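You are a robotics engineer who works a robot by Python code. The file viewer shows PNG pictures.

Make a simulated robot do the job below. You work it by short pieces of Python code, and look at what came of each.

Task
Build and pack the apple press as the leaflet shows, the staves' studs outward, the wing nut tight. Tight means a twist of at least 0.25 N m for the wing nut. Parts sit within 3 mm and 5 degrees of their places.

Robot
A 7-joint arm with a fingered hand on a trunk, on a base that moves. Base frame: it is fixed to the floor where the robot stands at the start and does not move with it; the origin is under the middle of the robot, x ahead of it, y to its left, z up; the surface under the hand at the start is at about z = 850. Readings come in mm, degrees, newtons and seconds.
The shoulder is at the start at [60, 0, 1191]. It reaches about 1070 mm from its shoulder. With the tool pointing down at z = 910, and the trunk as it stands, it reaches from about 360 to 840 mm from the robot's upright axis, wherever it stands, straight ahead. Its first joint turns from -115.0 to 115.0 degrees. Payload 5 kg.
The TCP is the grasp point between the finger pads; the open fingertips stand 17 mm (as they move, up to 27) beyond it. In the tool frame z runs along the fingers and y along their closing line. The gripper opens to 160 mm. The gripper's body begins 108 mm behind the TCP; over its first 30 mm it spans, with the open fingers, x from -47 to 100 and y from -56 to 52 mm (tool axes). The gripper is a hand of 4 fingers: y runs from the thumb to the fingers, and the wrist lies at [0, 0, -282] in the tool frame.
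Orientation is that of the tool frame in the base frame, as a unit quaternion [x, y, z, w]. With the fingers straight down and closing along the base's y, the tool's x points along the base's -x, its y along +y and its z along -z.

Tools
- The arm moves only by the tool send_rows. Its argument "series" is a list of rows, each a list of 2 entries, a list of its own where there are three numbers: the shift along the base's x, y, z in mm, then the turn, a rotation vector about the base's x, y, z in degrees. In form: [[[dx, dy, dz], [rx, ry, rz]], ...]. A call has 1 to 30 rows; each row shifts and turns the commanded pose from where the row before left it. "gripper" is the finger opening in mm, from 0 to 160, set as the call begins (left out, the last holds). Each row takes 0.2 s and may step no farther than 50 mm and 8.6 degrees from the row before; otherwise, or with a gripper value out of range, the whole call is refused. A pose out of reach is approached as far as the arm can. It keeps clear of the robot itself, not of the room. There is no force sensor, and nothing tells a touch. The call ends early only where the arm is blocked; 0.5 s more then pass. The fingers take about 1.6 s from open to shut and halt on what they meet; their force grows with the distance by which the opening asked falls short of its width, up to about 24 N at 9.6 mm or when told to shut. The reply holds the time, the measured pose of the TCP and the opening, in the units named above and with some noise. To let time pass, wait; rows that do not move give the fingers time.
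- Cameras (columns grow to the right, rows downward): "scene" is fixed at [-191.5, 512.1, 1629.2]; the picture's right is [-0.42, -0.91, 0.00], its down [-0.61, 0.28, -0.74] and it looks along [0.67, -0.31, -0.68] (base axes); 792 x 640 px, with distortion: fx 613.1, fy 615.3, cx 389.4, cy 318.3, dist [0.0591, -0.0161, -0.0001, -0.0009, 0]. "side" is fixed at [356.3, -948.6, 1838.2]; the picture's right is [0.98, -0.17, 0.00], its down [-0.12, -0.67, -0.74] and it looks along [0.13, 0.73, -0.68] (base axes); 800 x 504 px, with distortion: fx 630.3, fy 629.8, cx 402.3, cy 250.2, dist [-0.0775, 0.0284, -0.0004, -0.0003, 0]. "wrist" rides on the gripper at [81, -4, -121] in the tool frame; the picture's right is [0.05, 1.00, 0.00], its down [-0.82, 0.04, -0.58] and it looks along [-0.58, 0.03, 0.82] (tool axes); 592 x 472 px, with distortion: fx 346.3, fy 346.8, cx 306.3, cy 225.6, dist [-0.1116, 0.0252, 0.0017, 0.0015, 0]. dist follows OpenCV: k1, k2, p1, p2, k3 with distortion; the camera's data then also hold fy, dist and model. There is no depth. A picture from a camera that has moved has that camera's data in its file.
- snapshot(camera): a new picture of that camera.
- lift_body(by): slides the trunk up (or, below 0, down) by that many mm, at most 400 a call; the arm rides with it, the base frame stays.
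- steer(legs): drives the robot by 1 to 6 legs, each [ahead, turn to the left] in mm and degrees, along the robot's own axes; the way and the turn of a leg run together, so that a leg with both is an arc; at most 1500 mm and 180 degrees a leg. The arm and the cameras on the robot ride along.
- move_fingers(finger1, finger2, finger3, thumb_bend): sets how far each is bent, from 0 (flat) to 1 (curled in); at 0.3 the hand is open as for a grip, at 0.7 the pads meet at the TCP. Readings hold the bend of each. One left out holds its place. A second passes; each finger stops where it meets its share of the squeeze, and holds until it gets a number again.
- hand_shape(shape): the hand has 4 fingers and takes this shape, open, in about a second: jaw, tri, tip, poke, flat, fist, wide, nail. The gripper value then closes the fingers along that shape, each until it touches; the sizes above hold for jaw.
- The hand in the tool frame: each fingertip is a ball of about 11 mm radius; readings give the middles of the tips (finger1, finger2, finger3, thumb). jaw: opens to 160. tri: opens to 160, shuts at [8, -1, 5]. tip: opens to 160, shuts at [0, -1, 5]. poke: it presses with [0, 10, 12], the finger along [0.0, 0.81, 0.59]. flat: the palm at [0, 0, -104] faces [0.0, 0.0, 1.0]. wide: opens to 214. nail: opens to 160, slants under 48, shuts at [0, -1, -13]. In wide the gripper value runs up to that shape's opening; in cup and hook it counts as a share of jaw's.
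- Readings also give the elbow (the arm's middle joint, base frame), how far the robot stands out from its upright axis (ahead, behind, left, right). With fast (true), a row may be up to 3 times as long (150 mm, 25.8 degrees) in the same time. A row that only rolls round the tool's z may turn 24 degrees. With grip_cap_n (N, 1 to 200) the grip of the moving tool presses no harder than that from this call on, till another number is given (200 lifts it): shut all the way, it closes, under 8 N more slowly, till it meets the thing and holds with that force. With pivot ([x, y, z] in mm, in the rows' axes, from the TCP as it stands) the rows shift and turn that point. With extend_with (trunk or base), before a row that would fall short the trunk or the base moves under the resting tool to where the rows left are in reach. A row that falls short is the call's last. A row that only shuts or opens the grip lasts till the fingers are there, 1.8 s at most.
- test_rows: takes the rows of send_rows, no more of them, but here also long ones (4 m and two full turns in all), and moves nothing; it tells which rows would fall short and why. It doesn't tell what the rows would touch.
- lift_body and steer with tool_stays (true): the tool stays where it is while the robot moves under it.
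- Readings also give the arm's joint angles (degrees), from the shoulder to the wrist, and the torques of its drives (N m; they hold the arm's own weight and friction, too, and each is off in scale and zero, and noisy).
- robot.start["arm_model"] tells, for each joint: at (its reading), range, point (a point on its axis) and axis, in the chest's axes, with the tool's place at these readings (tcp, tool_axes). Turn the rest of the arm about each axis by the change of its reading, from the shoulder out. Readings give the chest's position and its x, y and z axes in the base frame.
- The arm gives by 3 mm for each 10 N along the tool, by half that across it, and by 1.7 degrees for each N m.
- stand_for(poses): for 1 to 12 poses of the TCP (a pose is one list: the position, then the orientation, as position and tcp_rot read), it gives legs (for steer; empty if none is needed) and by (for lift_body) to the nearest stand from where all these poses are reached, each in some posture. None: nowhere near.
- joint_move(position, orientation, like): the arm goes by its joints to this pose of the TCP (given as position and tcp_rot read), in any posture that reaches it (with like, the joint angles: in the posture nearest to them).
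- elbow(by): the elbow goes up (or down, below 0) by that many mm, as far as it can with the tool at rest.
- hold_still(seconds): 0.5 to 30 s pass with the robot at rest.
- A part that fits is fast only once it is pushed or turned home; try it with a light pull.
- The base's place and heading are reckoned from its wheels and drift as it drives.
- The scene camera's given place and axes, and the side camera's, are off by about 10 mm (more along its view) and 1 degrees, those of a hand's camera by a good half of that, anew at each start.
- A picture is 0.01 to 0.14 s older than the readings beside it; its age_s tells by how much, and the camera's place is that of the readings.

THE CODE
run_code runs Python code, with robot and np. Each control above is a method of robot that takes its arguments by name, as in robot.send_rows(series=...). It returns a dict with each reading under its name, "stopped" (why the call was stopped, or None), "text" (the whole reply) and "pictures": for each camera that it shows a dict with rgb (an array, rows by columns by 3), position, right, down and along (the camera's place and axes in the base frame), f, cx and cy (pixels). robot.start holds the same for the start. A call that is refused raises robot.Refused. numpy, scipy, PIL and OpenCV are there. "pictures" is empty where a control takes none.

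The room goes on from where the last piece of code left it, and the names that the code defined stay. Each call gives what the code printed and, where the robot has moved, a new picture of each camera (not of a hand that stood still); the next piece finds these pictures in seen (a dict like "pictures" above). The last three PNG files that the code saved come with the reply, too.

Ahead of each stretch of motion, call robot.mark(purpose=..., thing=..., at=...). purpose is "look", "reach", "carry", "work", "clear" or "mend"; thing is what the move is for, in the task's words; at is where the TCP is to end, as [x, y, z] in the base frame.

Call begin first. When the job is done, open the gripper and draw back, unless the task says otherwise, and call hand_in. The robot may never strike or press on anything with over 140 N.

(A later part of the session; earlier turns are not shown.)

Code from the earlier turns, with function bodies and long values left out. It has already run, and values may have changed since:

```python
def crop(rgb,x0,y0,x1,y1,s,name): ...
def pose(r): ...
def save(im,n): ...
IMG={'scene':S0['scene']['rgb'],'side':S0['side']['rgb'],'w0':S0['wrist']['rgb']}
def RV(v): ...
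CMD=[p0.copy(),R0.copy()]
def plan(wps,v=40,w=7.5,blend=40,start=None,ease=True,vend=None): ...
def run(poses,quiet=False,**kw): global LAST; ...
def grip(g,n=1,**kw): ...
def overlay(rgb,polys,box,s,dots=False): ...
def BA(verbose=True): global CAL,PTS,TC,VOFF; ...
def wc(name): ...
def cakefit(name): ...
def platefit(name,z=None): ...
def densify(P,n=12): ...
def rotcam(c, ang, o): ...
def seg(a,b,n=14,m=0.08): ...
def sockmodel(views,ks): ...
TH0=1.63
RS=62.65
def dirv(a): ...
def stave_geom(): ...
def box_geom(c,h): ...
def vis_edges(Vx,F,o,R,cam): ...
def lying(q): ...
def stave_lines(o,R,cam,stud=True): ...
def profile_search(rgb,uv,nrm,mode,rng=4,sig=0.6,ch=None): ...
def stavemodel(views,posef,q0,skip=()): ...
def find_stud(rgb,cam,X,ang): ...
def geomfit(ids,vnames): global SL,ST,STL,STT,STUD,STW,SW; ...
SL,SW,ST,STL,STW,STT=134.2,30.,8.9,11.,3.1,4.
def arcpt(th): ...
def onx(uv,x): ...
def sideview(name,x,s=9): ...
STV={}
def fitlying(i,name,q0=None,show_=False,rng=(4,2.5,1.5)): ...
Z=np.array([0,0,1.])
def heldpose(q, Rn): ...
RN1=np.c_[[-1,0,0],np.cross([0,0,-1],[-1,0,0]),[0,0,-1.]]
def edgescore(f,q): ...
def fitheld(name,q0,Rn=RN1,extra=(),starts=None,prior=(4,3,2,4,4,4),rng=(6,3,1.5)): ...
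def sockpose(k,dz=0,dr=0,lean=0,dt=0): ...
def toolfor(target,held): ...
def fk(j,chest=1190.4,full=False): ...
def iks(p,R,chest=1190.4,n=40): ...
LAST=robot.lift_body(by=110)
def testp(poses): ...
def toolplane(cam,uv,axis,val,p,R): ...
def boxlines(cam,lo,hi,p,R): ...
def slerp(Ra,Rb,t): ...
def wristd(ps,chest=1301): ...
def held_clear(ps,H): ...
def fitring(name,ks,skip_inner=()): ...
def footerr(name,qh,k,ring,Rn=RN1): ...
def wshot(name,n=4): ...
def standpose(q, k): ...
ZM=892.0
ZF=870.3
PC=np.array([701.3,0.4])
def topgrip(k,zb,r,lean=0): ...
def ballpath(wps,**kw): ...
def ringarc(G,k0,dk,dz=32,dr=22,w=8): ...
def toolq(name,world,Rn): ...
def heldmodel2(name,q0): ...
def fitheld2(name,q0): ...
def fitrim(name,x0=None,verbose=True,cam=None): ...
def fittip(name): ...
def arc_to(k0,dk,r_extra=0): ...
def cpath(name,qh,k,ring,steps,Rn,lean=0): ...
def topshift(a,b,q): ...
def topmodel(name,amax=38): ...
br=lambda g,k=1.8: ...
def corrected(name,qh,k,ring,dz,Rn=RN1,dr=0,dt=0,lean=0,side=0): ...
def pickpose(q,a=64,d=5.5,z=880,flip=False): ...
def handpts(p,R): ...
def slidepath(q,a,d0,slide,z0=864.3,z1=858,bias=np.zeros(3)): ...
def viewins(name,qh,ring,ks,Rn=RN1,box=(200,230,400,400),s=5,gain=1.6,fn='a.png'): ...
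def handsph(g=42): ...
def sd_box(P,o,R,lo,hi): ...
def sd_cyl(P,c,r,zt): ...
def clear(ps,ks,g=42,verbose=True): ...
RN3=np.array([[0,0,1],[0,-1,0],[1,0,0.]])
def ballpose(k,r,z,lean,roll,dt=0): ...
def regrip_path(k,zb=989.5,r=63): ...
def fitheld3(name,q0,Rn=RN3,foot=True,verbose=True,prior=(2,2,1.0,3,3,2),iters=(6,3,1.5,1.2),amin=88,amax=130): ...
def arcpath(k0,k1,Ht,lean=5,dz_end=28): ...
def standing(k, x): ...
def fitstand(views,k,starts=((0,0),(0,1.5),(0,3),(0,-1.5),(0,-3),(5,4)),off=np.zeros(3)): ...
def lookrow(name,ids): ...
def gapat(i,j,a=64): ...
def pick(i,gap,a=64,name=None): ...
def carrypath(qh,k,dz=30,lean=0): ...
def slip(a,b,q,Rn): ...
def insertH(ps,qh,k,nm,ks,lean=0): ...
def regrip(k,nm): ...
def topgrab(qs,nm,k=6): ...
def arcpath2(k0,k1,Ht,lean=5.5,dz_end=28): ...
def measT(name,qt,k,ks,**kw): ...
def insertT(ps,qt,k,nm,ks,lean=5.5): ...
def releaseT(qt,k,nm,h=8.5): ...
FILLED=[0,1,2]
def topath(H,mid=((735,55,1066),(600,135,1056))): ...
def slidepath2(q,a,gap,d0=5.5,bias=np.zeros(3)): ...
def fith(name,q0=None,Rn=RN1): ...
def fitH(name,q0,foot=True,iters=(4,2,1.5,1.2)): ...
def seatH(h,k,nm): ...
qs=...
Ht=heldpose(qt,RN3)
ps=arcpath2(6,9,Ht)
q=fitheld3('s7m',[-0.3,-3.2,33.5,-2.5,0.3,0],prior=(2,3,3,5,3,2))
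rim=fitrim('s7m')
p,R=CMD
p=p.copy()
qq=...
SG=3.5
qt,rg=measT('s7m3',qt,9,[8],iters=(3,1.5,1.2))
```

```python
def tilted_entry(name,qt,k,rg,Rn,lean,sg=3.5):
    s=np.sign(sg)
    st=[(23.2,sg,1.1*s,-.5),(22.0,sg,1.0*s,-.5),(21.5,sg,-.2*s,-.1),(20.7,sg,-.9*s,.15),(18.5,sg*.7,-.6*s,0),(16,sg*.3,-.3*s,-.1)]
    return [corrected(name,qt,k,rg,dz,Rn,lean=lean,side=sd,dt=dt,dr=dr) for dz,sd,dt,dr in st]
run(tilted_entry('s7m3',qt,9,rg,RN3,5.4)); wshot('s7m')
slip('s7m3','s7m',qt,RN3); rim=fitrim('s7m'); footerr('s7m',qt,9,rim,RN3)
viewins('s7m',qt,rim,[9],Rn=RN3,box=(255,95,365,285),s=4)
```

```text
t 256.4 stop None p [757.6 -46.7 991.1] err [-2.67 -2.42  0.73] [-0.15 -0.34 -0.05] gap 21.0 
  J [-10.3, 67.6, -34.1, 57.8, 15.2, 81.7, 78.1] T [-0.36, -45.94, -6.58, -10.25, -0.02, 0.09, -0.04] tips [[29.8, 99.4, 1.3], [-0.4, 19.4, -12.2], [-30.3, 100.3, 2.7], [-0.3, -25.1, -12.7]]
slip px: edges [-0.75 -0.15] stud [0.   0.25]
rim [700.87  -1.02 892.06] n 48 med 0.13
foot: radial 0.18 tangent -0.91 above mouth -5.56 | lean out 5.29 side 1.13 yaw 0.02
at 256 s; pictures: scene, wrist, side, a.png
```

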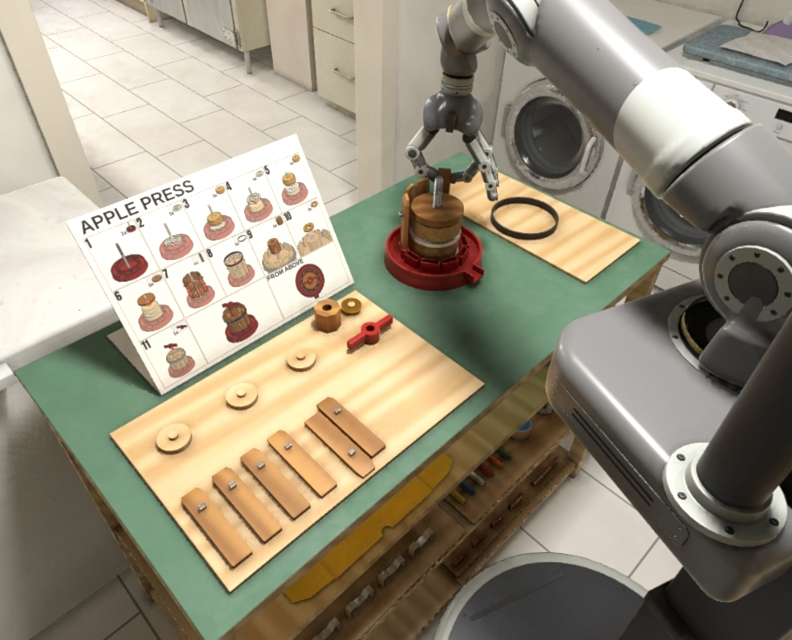

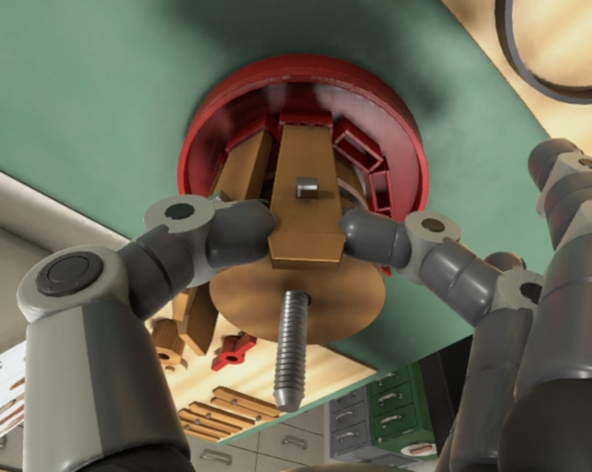

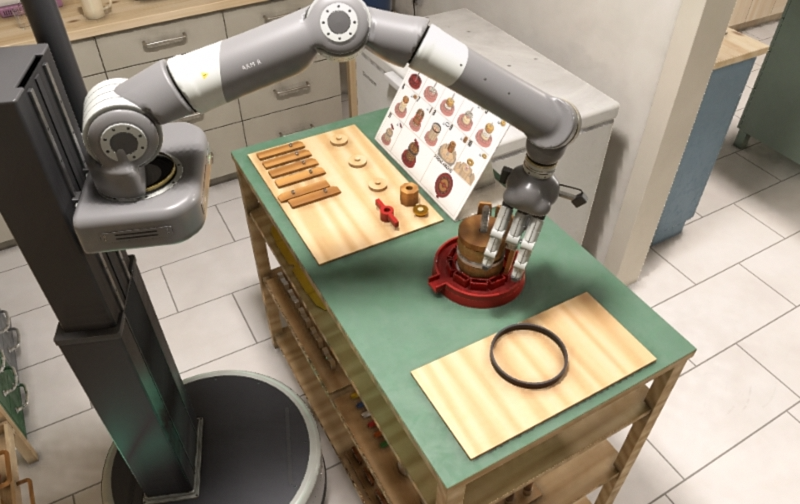

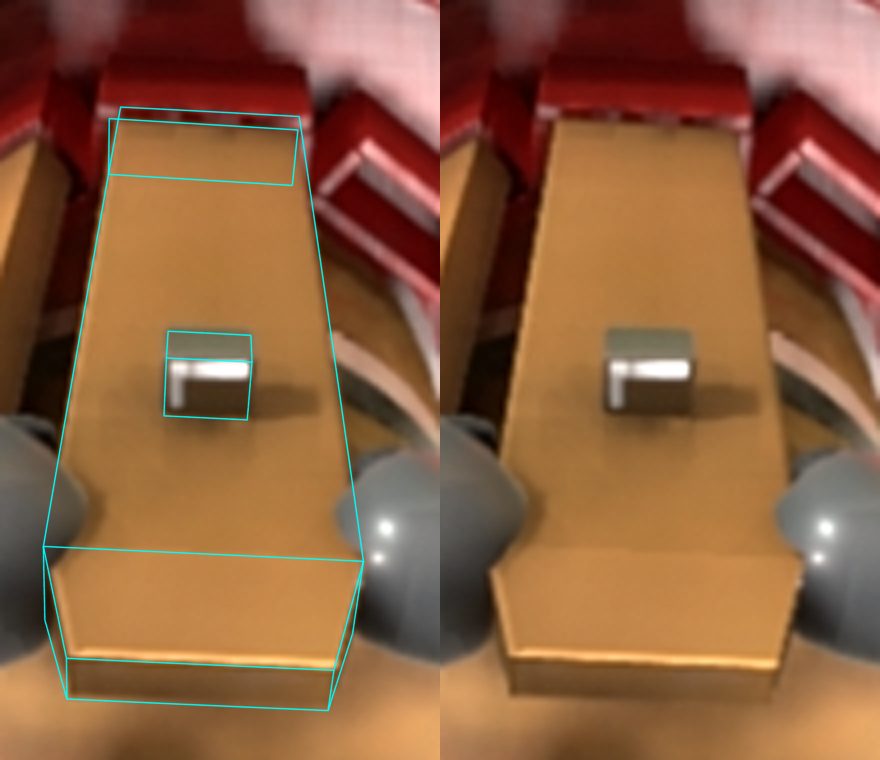

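```python
robot.mark(purpose='carry',thing='stave',at=(CMD[0]-Z*6).tolist())
print(releaseT(qt,9,'s7',h=6.5))
```

```text
t 257.2 stop None p [757.6 -43.6 983.5] err [-2.2   0.13 -0.41] [-0.15 -0.34 -0.05] gap 21.0 
  J [-10.4, 68.1, -33.9, 57.8, 15.7, 81.0, 78.3] T [-0.14, -45.46, -6.68, -9.86, 0.07, 0.07, -0.06] tips [[29.8, 99.4, 1.3], [-0.4, 19.4, -12.2], [-30.3, 100.3, 2.7], [-0.3, -25.1, -12.7]]
slip px: edges [0.25 0.05] stud [0. 0.]
rim [701.02  -0.24 891.85] n 45 med 0.08
foot: radial -0.70 tangent -0.18 above mouth -12.51 | lean out 5.27 side 1.11 yaw 0.04
t 258.8 stop None p [757.7 -43.5 983.7] err [-2.1   0.23 -0.21] [-0.15 -0.34 -0.05] gap 41.5 
  J [-10.4, 68.1, -33.9, 57.8, 15.7, 81.0, 78.3] T [-0.6, -44.86, -7.09, -10.51, 0.15, 0.1, -0.12] tips [[30.0, 123.6, -13.8], [-0.2, 32.1, -12.5], [-30.0, 124.1, -14.8], [0.0, -34.0, -14.2]]
rim [700.97  -0.3  891.9 ] n 51 med 0.09
socket 9 dz,lean,dr,dt,side [ 0.03 -1.99 -1.24  0.63  0.05] score 904
socket 0 dz,lean,dr,dt,side [ 2.55  0.02  0.49 -1.11  1.08] score 934
True
at 259 s; pictures: scene, wrist, side, a.png
```

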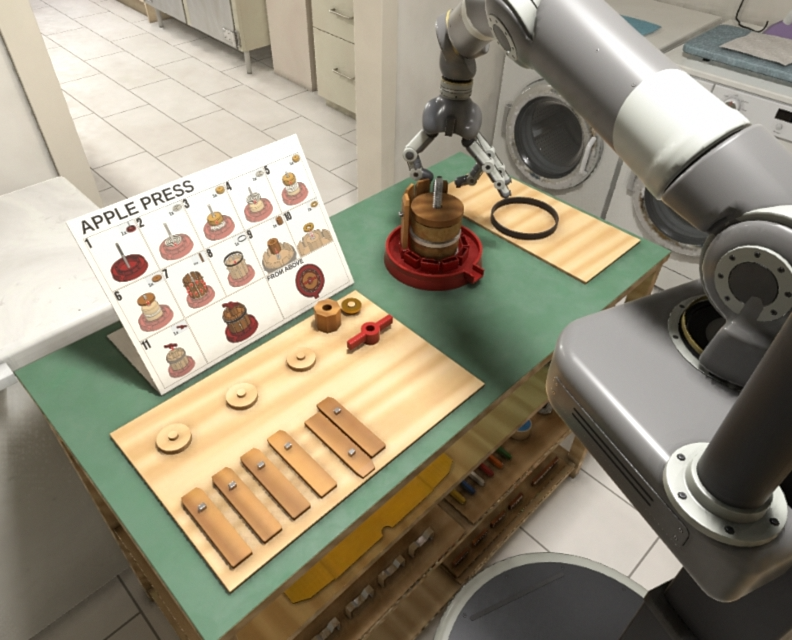

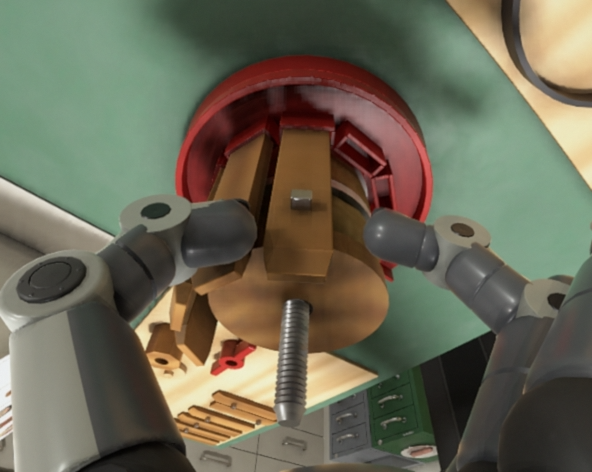

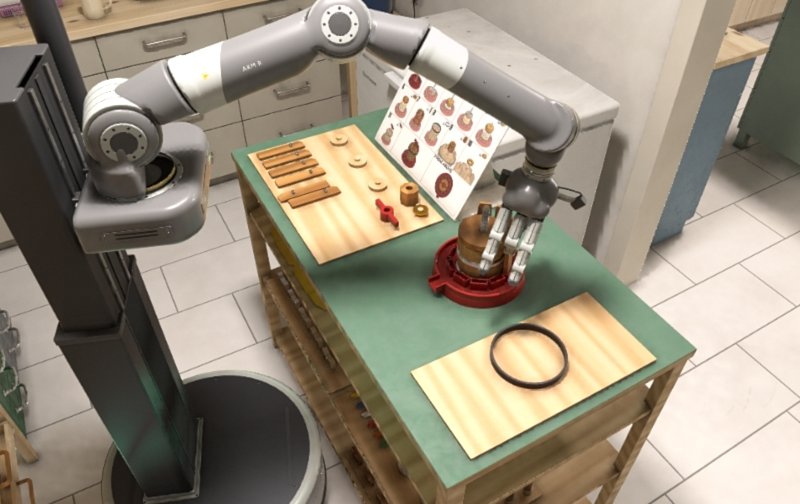

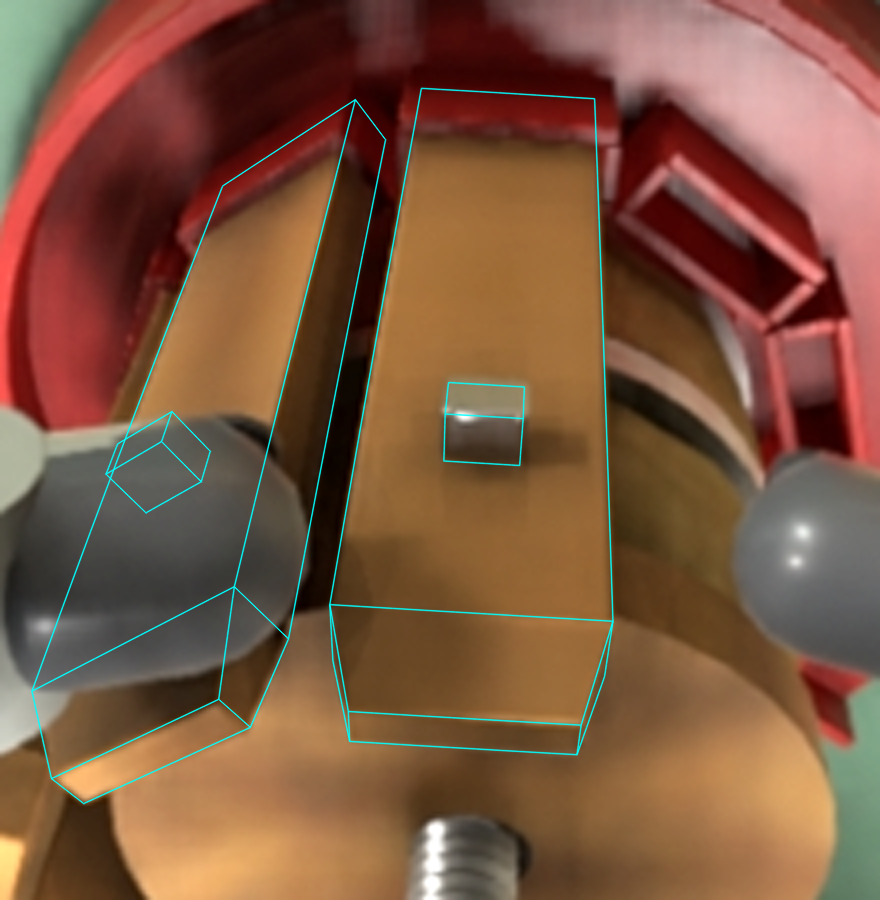

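```python
FILLED=[9,0,1,2]
STV[6]=fitlying(6,'s7b'); STV[5]=fitlying(5,'s7b')
H=pickpose(STV[6],z=880,d=8); ps=topath(H,mid=((725,15,1068),(595,125,1056)))
```

```text
stave 6 [424.16 346.36  19.02   0.01] stud 0.82 score 870
stave 5 [270.89 329.74 199.     0.  ] stud 0.87 score 1153
17
every row is in reach
[('st0', 4.3, 12), ('st0', 28.8, 12), ('spindle', 35.3, 0), ('spindle', 23.6, 0), ('spindle', 28.9, 0), ('spindle', 30.8, 56), ('spindle', 45.8, 56), ('stack', 64.7, 56), ('stack', 76.3, 56), ('stack', 93.6, 44), ('stack', 120.1, 44), ('table', 109.1, 56), ('table', 92.1, 56), ('table', 75.1, 56), ('table', 48.8, 56), ('table', 23.0, 36), ('table', 10.0, 36)]
at 259 s; pictures: scene, wrist, side
```

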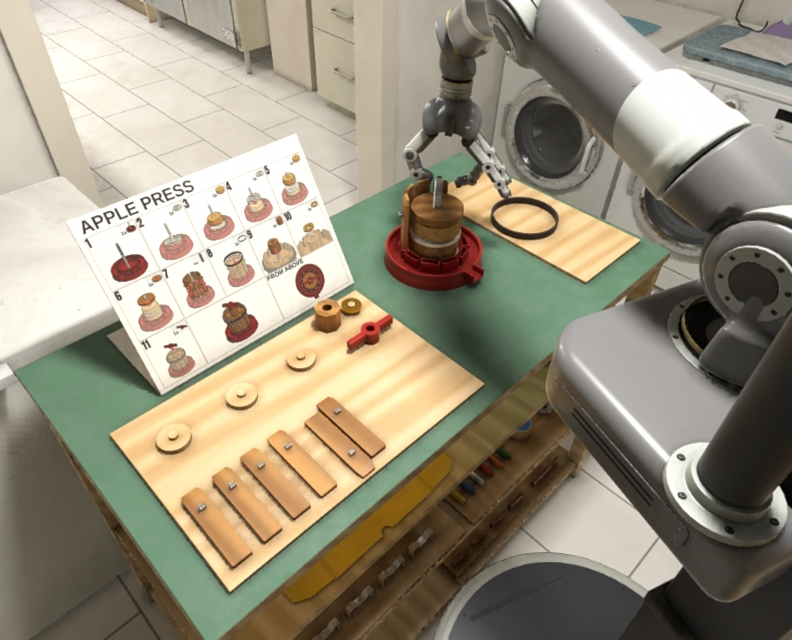

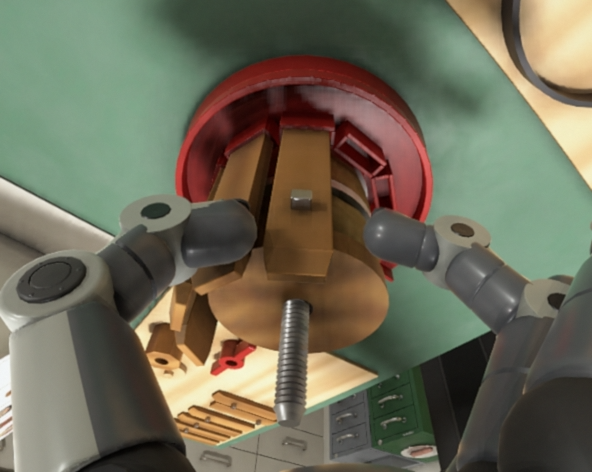

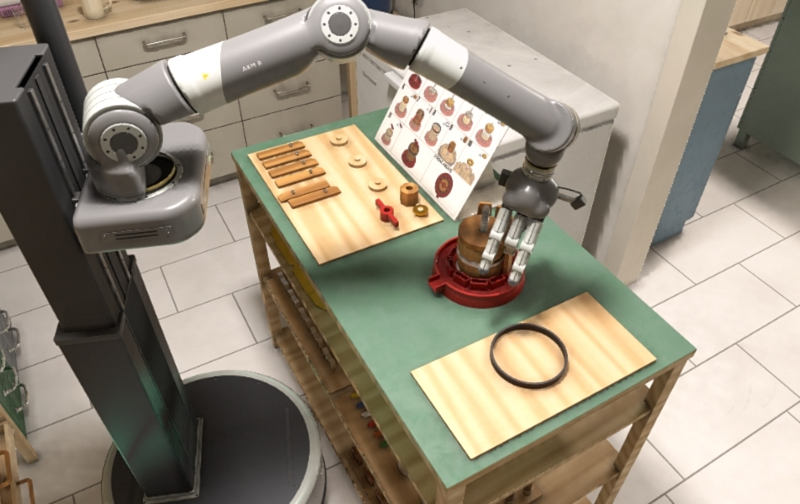

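```python
robot.mark(purpose='reach',thing='stave',at=H[0].tolist())
run(ps); wshot('s6h'); lookrow('s6h',[6,5]); print('gap',gapat(6,5))
print(toolq('s6h',lying(STV[6]),RN1))
crop(br('s6h',1.8),150,150,330,290,6,'b.png')
```

```text
t 262.6 stop None p [363.8 317.8 879.6] err [-2.46 -0.14 -0.4 ] [ 0.06 -0.34 -0.27] gap 41.6 
  J [-58.2, 47.8, -13.1, 119.9, 32.5, 18.4, 79.9] T [0.19, -32.38, -2.57, -3.69, 0.04, 0.03, -0.02] tips [[29.4, 123.9, -14.6], [-0.2, 32.1, -12.5], [-30.6, 124.9, -15.6], [0.0, -34.0, -14.2]]
stave 6 [424.73 347.12  19.3    0.  ] stud 0.81 score 743
stave 5 [271.62 330.06 199.04   0.64] stud 0.88 score 1010
gap 4.122061162922755
[ 2.65 -7.81 19.64  0.04 -0.33 -0.5 ]
at 263 s; pictures: scene, wrist, side, a.png, b.png
```

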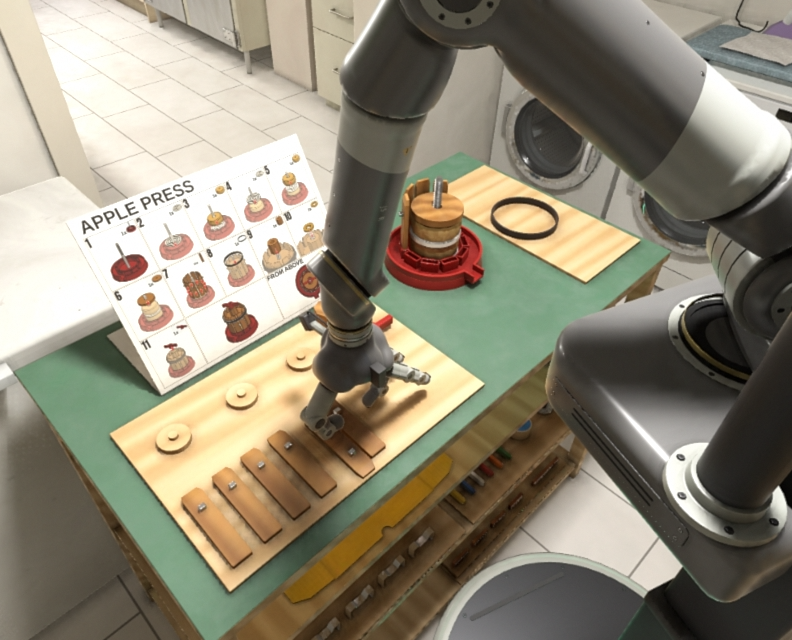

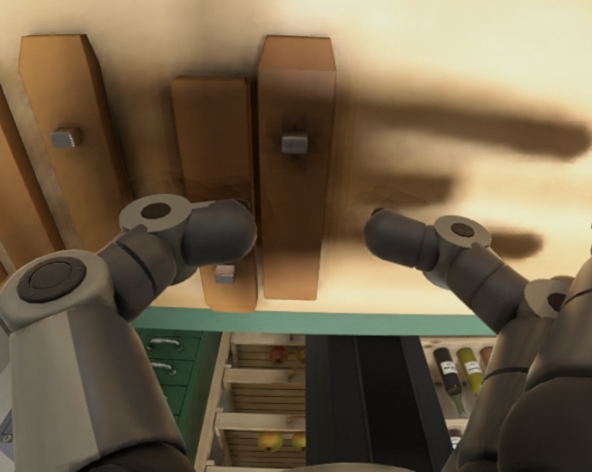

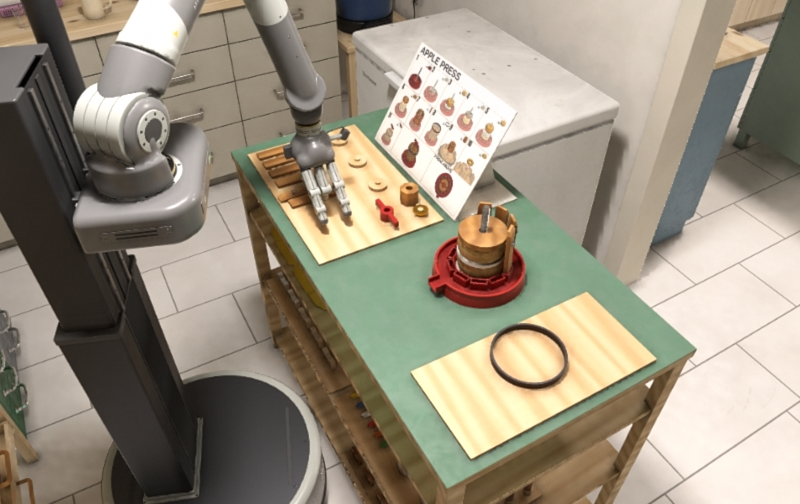

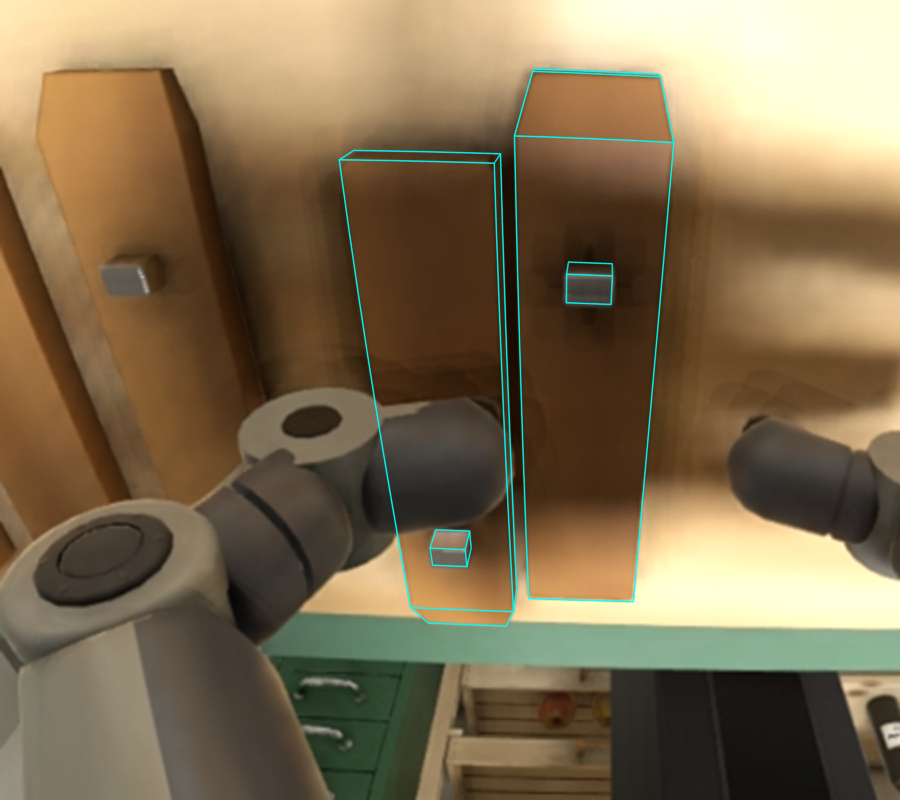

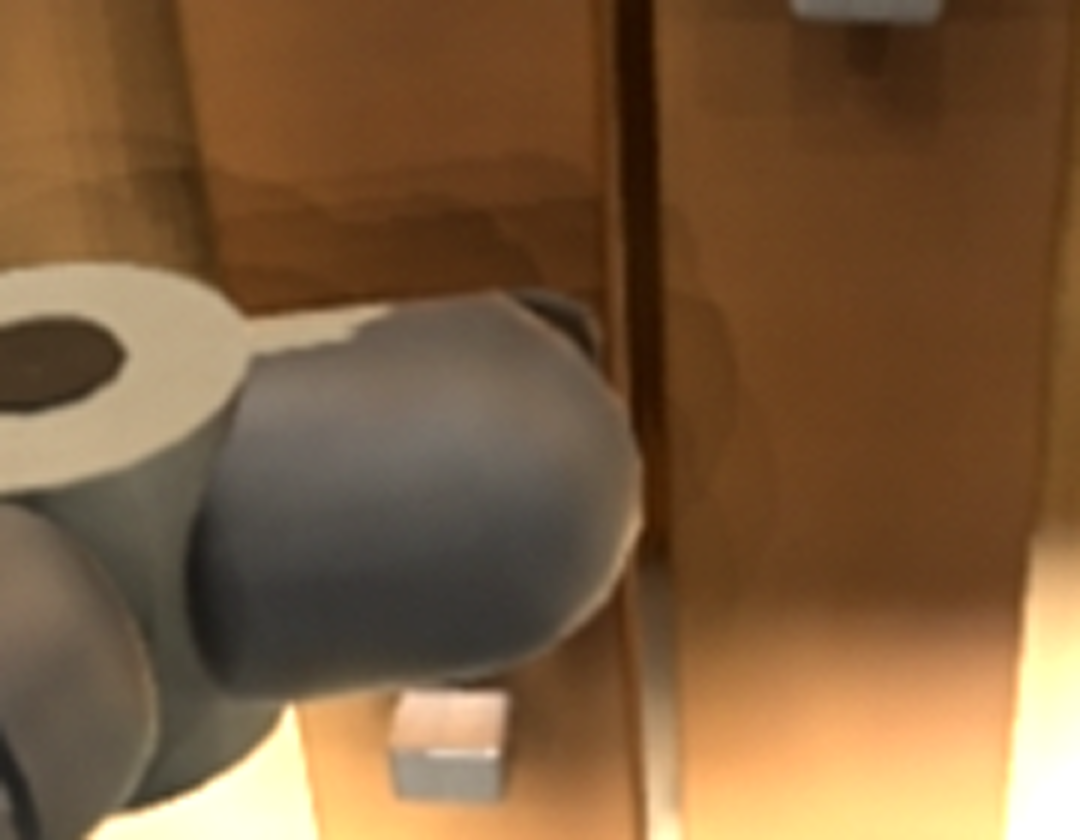

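```python
err=pose(LAST)[0]-CMD[0]; bias=-err*[0.7,0.7,0]
P=lambda d,z:(pickpose(STV[6],64,d,z)[0]+bias,pickpose(STV[6],64,d,z)[1])
robot.mark(purpose='reach',thing='stave',at=P(42,858.2)[0].tolist())
run([P(8.7,871),P(8.8,866),P(9,864.2),P(12,864.2),P(17,864.2),P(23,864.2)]); wshot('s6a')
q6=fitlying(6,'s6a',q0=STV[6]+np.r_[dirv(-70.7)[:2]*13,0,0]); q5=fitlying(5,'s6a')
c=wc('s6a'); save(overlay(br('s6a',1.3),stave_lines(*lying(q6),c)+stave_lines(*lying(q5),c),(0,0,450,400),2),'a.png'); print(toolq('s6a',lying(q6),RN1))
```

```text
t 264.2 stop None p [371.1 303.1 864.8] err [-2.55 -1.26  0.6 ] [ 0.26 -0.19  0.04] gap 41.6 
  J [-54.1, 49.6, -10.7, 119.8, 33.4, 15.5, 77.4] T [-0.4, -32.07, -2.45, -4.34, -0.11, -0.01, 0.03] tips [[29.4, 123.9, -14.6], [-0.2, 32.1, -12.5], [-30.6, 124.9, -15.6], [0.0, -34.0, -14.2]]
stave 6 [429.16 332.61  18.81   0.01] stud 0.8 score 695
stave 5 [270.76 329.31 199.19   0.64] stud 0.9 score 794
[ 0.38 -9.54  3.88 -0.15 -0.23  0.49]
at 264 s; pictures: scene, wrist, side, a.png
```

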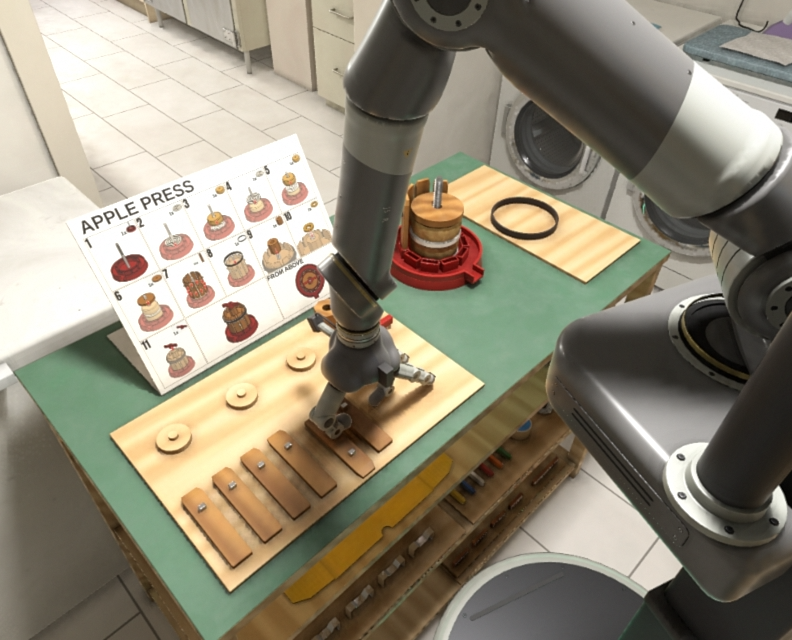

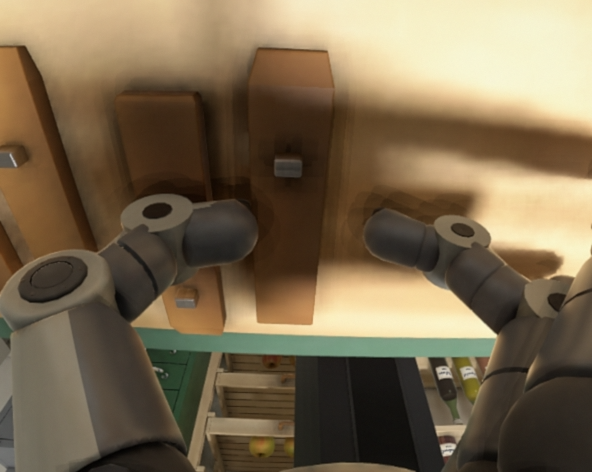

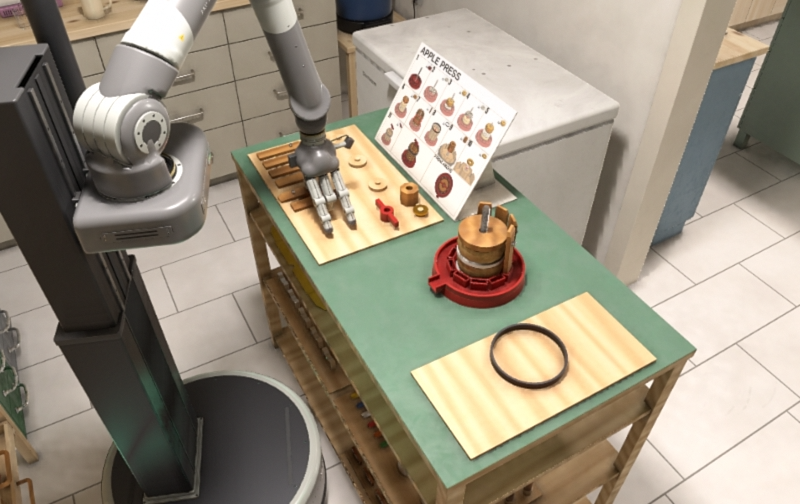

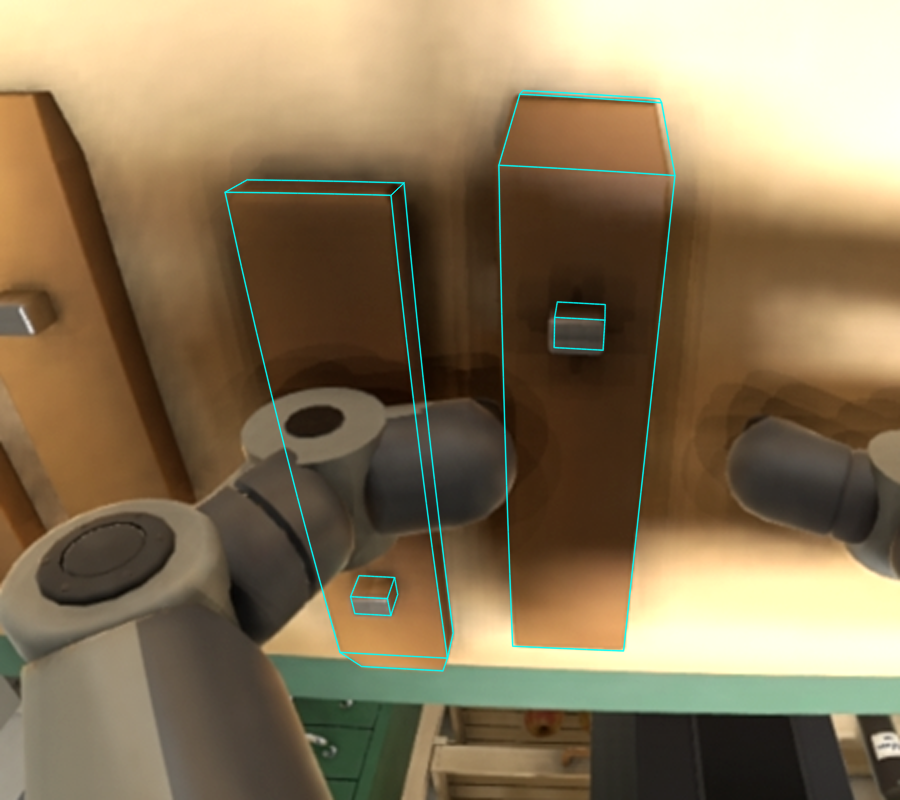

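```python
run([P(29,864.2),P(34,862.8),P(38,860.5),P(42,858.2)])
def pinchlift(name,a=64):
    grip(0,2,grip_cap_n=5); p,R=CMD; p=p.copy()
    robot.mark(purpose='carry',thing='stave',at=(p+Z*53).tolist())
    run([(p+Z*h,R) for h in (2,7,17,33,53)]); wshot(name)
    T=np.array(LAST['fingertips']); qh=fith(name,[a-64,(T[1,1]+T[3,1])/2+1,0,0,0,0])
    save(overlay(br(name,1.3),stave_lines(*heldpose(qh,RN1),TC),(150,0,450,380),2.5),'a.png'); return qh
qh=pinchlift('s6b'); qh[3]=0.8; ps=carrypath(qh,6,dz=28)
```

```text
t 265.5 stop None p [379.5 284.8 859.7] err [-0.43 -1.62  1.5 ] [ 0.26 -0.19  0.04] gap 41.6 
  J [-50.4, 50.0, -9.2, 120.6, 33.6, 13.6, 75.3] T [-0.7, -31.95, -2.25, -3.59, 0.03, -0.1, -0.04] tips [[29.4, 123.9, -14.6], [-0.2, 32.1, -12.5], [-30.6, 124.9, -15.6], [0.0, -34.0, -14.2]]
t 267.0 stop None p [379.7 284.8 860. ] err [-0.23 -1.62  1.8 ] [ 0.15 -0.21  0.04] gap 23.8 
  J [-50.7, 50.0, -9.4, 120.6, 33.6, 13.7, 75.5] T [-0.4, -30.58, -1.84, -3.16, 0.02, -0.02, 0.0] tips [[29.5, 115.6, -7.3], [0.1, 20.2, -11.5], [-29.4, 115.8, -8.3], [-0.2, -25.8, -13.7]]
t 268.5 stop None p [378.8 287.5 910.9] err [-1.13  1.08 -0.3 ] [ 0.21  0.15 -0.08] gap 20.9 
  J [-55.1, 42.8, -14.7, 123.3, 29.7, 20.6, 76.2] T [-0.58, -30.42, -3.65, -4.75, -0.1, 0.02, -0.04] tips [[30.2, 100.2, 1.8], [0.1, 20.2, -11.5], [-30.4, 101.0, 2.8], [1.6, -24.7, -13.9]]
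held s6b [-0.93 -1.84  0.87  0.43 -0.42  0.13] score 739
held s6b [-0.93 -1.84  0.89  0.34 -0.44  0.14] score 739
18
every row is in reach
354
[(907, 378), (911, 346), (915, 307), (920, 268), (925, 229), (929, 192), (933, 157), (929, 134), (922, 118), (917, 104), (912, 94), (908, 89), (905, 86), (904, 82), (904, 81), (905, 80), (903, 72), (898, 60)]
at 268 s; pictures: scene, wrist, side, a.png
```

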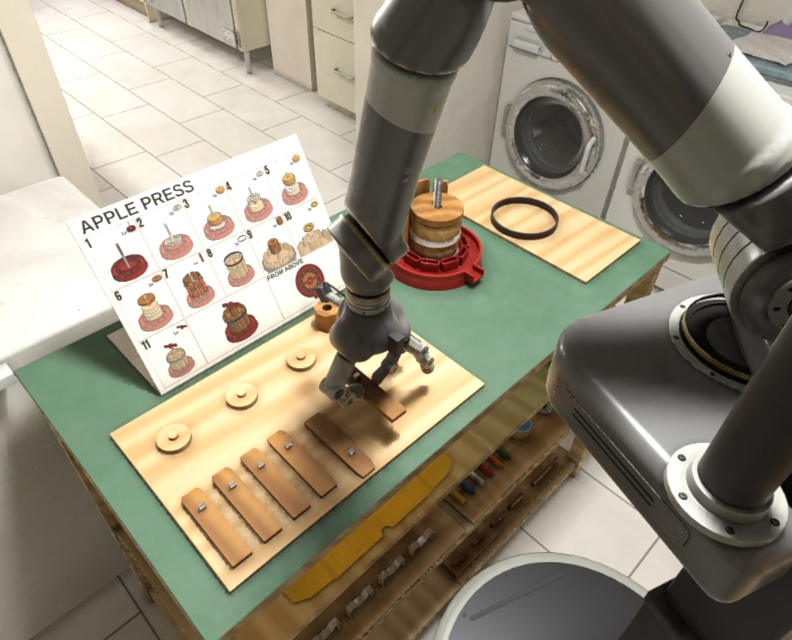

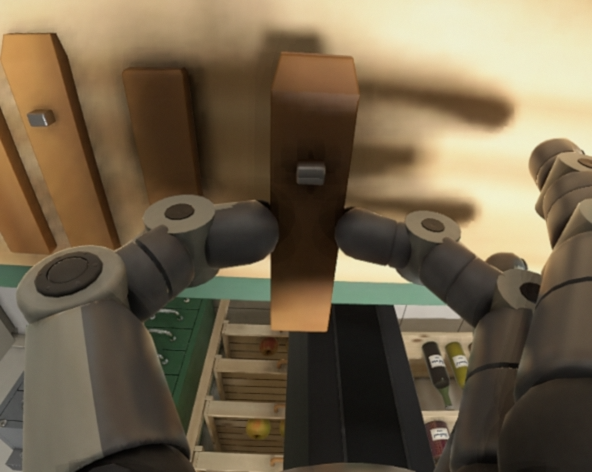

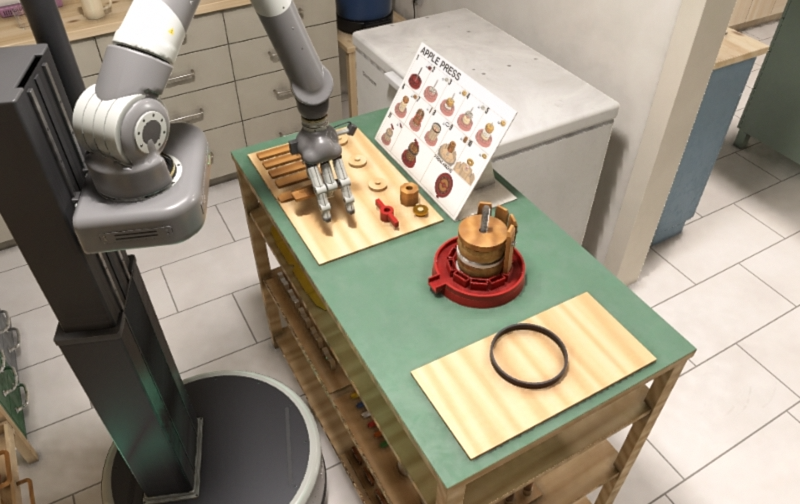

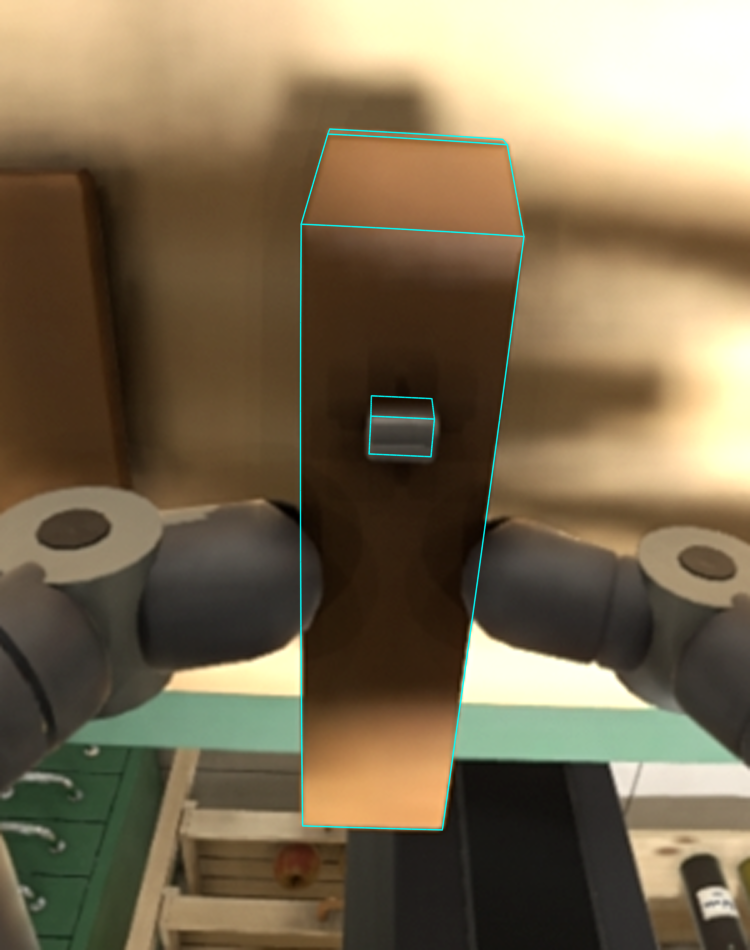

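```python
def sockpose2(k,dz,dr=0,dt=0,lean=0,side=0):
    n=dirv(TH0+36*k); t=np.cross(Z,n); a=-Z; Rs=RV(t*lean+n*side)@np.c_[a,np.cross(n,a),n]
    return np.array([*PC,ZF+dz])+n*(RS+dr)+t*dt-Rs@[SL,0,ST/2],Rs
def carrypath2(qh,k,lean,sg,mids,fr=(.25,.68),out=22,dz=28.5,verbose=True):
    Hh=heldpose(qh,RN1); T1=toolfor(sockpose2(k,37,out,0,lean,sg),Hh); T2=toolfor(sockpose2(k,dz,-.5,np.sign(sg),lean,sg),Hh); R0=CMD[1]
    wps=[(np.array(m,float),slerp(R0,T1[1],f)) for m,f in zip(mids,fr)]+[T1,T2]
    ps=plan(wps,v=42,w=7.5,blend=30)
    if verbose: print(len(ps),min(wristd(ps))); testp(ps); print(held_clear(ps,Hh)); clear(ps[-8:],FILLED,g=21)
    return ps
def measH(name,qh,k,ks):
    qh=fitH(name,qh); ring=fitring(name,ks,skip_inner=(k,)); footerr(name,qh,k,ring); return qh,ring
def entry2(name,q,k,rg,Rn,lean,lean_end,sg):
    s=np.sign(sg)
    st=[(23.2,sg,1.1*s,-.5,lean),(22.0,sg,1.0*s,-.5,lean),(21.5,sg,-.2*s,-.1,lean),(20.7,sg,-.9*s,.2,lean),(18.5,sg*.7,-.6*s,.1,.7*lean+.3*lean_end),(15.5,sg*.3,-.3*s,0,.3*lean+.7*lean_end)]
    return [corrected(name,q,k,rg,dz,Rn,lean=l,side=sd,dt=dt,dr=dr) for dz,sd,dt,dr,l in st]
def insertH2(ps,qh,k,nm,ks,lean,lean_end,sg):
    robot.mark(purpose='carry',thing='stave',at=(ps[-1][0]-Z*28).tolist())
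    run(ps); wshot(nm+'c'); qh,ring=measH(nm+'c',qh,k,ks)
    run([corrected(nm+'c',qh,k,ring,dz,lean=lean,side=sg,dt=1.1*np.sign(sg),dr=-.5) for dz in (26,24.3)],quiet=True); wshot(nm+'d')
    qh,ring=measH(nm+'d',qh,k,ks); viewins(nm+'d',qh,ring,ks,box=(240,280,360,380),s=6,fn='b.png')
    run(entry2(nm+'d',qh,k,ring,RN1,lean,lean_end,sg)); wshot(nm+'e')
    s=slip(nm+'d',nm+'e',qh,RN1); ring2=fitring(nm+'e',[j for j in ks if j!=k] or ks); footerr(nm+'e',qh,k,ring2)
    viewins(nm+'e',qh,ring2,ks,box=(240,280,360,380),s=6); return qh,ring,s
ps=carrypath2(qh,6,3,3,[(515,70,968),(580,-35,972)])
qh,ring,s=insertH2(ps,qh,6,'s6',[5,6,7],3,0,3)
```

```text
19 350
every row is in reach
[(907, 378), (911, 348), (915, 310), (919, 273), (924, 236), (928, 200), (932, 165), (930, 141), (923, 125), (918, 111), (913, 100), (909, 93), (906, 90), (904, 88), (904, 87), (904, 86), (905, 86), (902, 71), (897, 59)]
[('stack', 50.2, 56), ('base', 57.2, 36), ('base', 55.7, 36), ('stack', 53.2, 0), ('stack', 46.3, 0), ('stack', 40.3, 0), ('stack', 28.0, 12), ('stack', 16.0, 12)]
t 272.9 stop None p [646.2 -40.1 971.7] err [-1.65 -0.43  1.92] [ 0.08 -0.08 -0.02] gap 20.7 
  J [60.1, 85.4, 29.1, 103.7, -69.6, -75.7, 101.1] T [-0.38, -32.03, 9.18, 0.25, -0.15, -2.31, -0.15] tips [[30.2, 100.2, 1.8], [0.1, 20.2, -11.5], [-30.4, 101.0, 2.8], [1.6, -24.7, -13.9]]
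held3 s6c [-0.74 -1.63  0.39  0.97  1.21 -0.08] n 92 med 0.24
fit [701.81   0.72 892.46] n 75 med 0.11
foot: radial -0.70 tangent 1.48 above mouth 8.49 | lean out 4.74 side 3.33 yaw 0.16
held3 s6d [-0.72 -1.68  0.45  0.53  1.33 -0.06] n 92 med 0.2
fit [702.1    0.49 891.63] n 73 med 0.11
foot: radial -0.39 tangent 0.67 above mouth 3.08 | lean out 3.12 side 2.65 yaw -0.21
t 275.0 stop None p [650.5 -38.8 956.5] err [-1.5 -0.8  1.6] [ 0.03 -0.23 -0.04] gap 20.7 
  J [58.7, 84.3, 28.3, 103.9, -68.7, -72.3, 101.8] T [-0.7, -33.65, 8.76, 0.84, -0.13, -2.16, -0.14] tips [[30.2, 100.2, 1.8], [0.1, 20.2, -11.5], [-30.4, 101.0, 2.8], [1.6, -24.7, -13.9]]
slip px: edges [0.  0.1] stud [0.   0.25]
fit [701.39   0.36 892.39] n 59 med 0.21
foot: radial -0.48 tangent -0.44 above mouth -6.39 | lean out 1.03 side 1.26 yaw -0.21
at 275 s; pictures: scene, wrist, side, b.png, a.png
```

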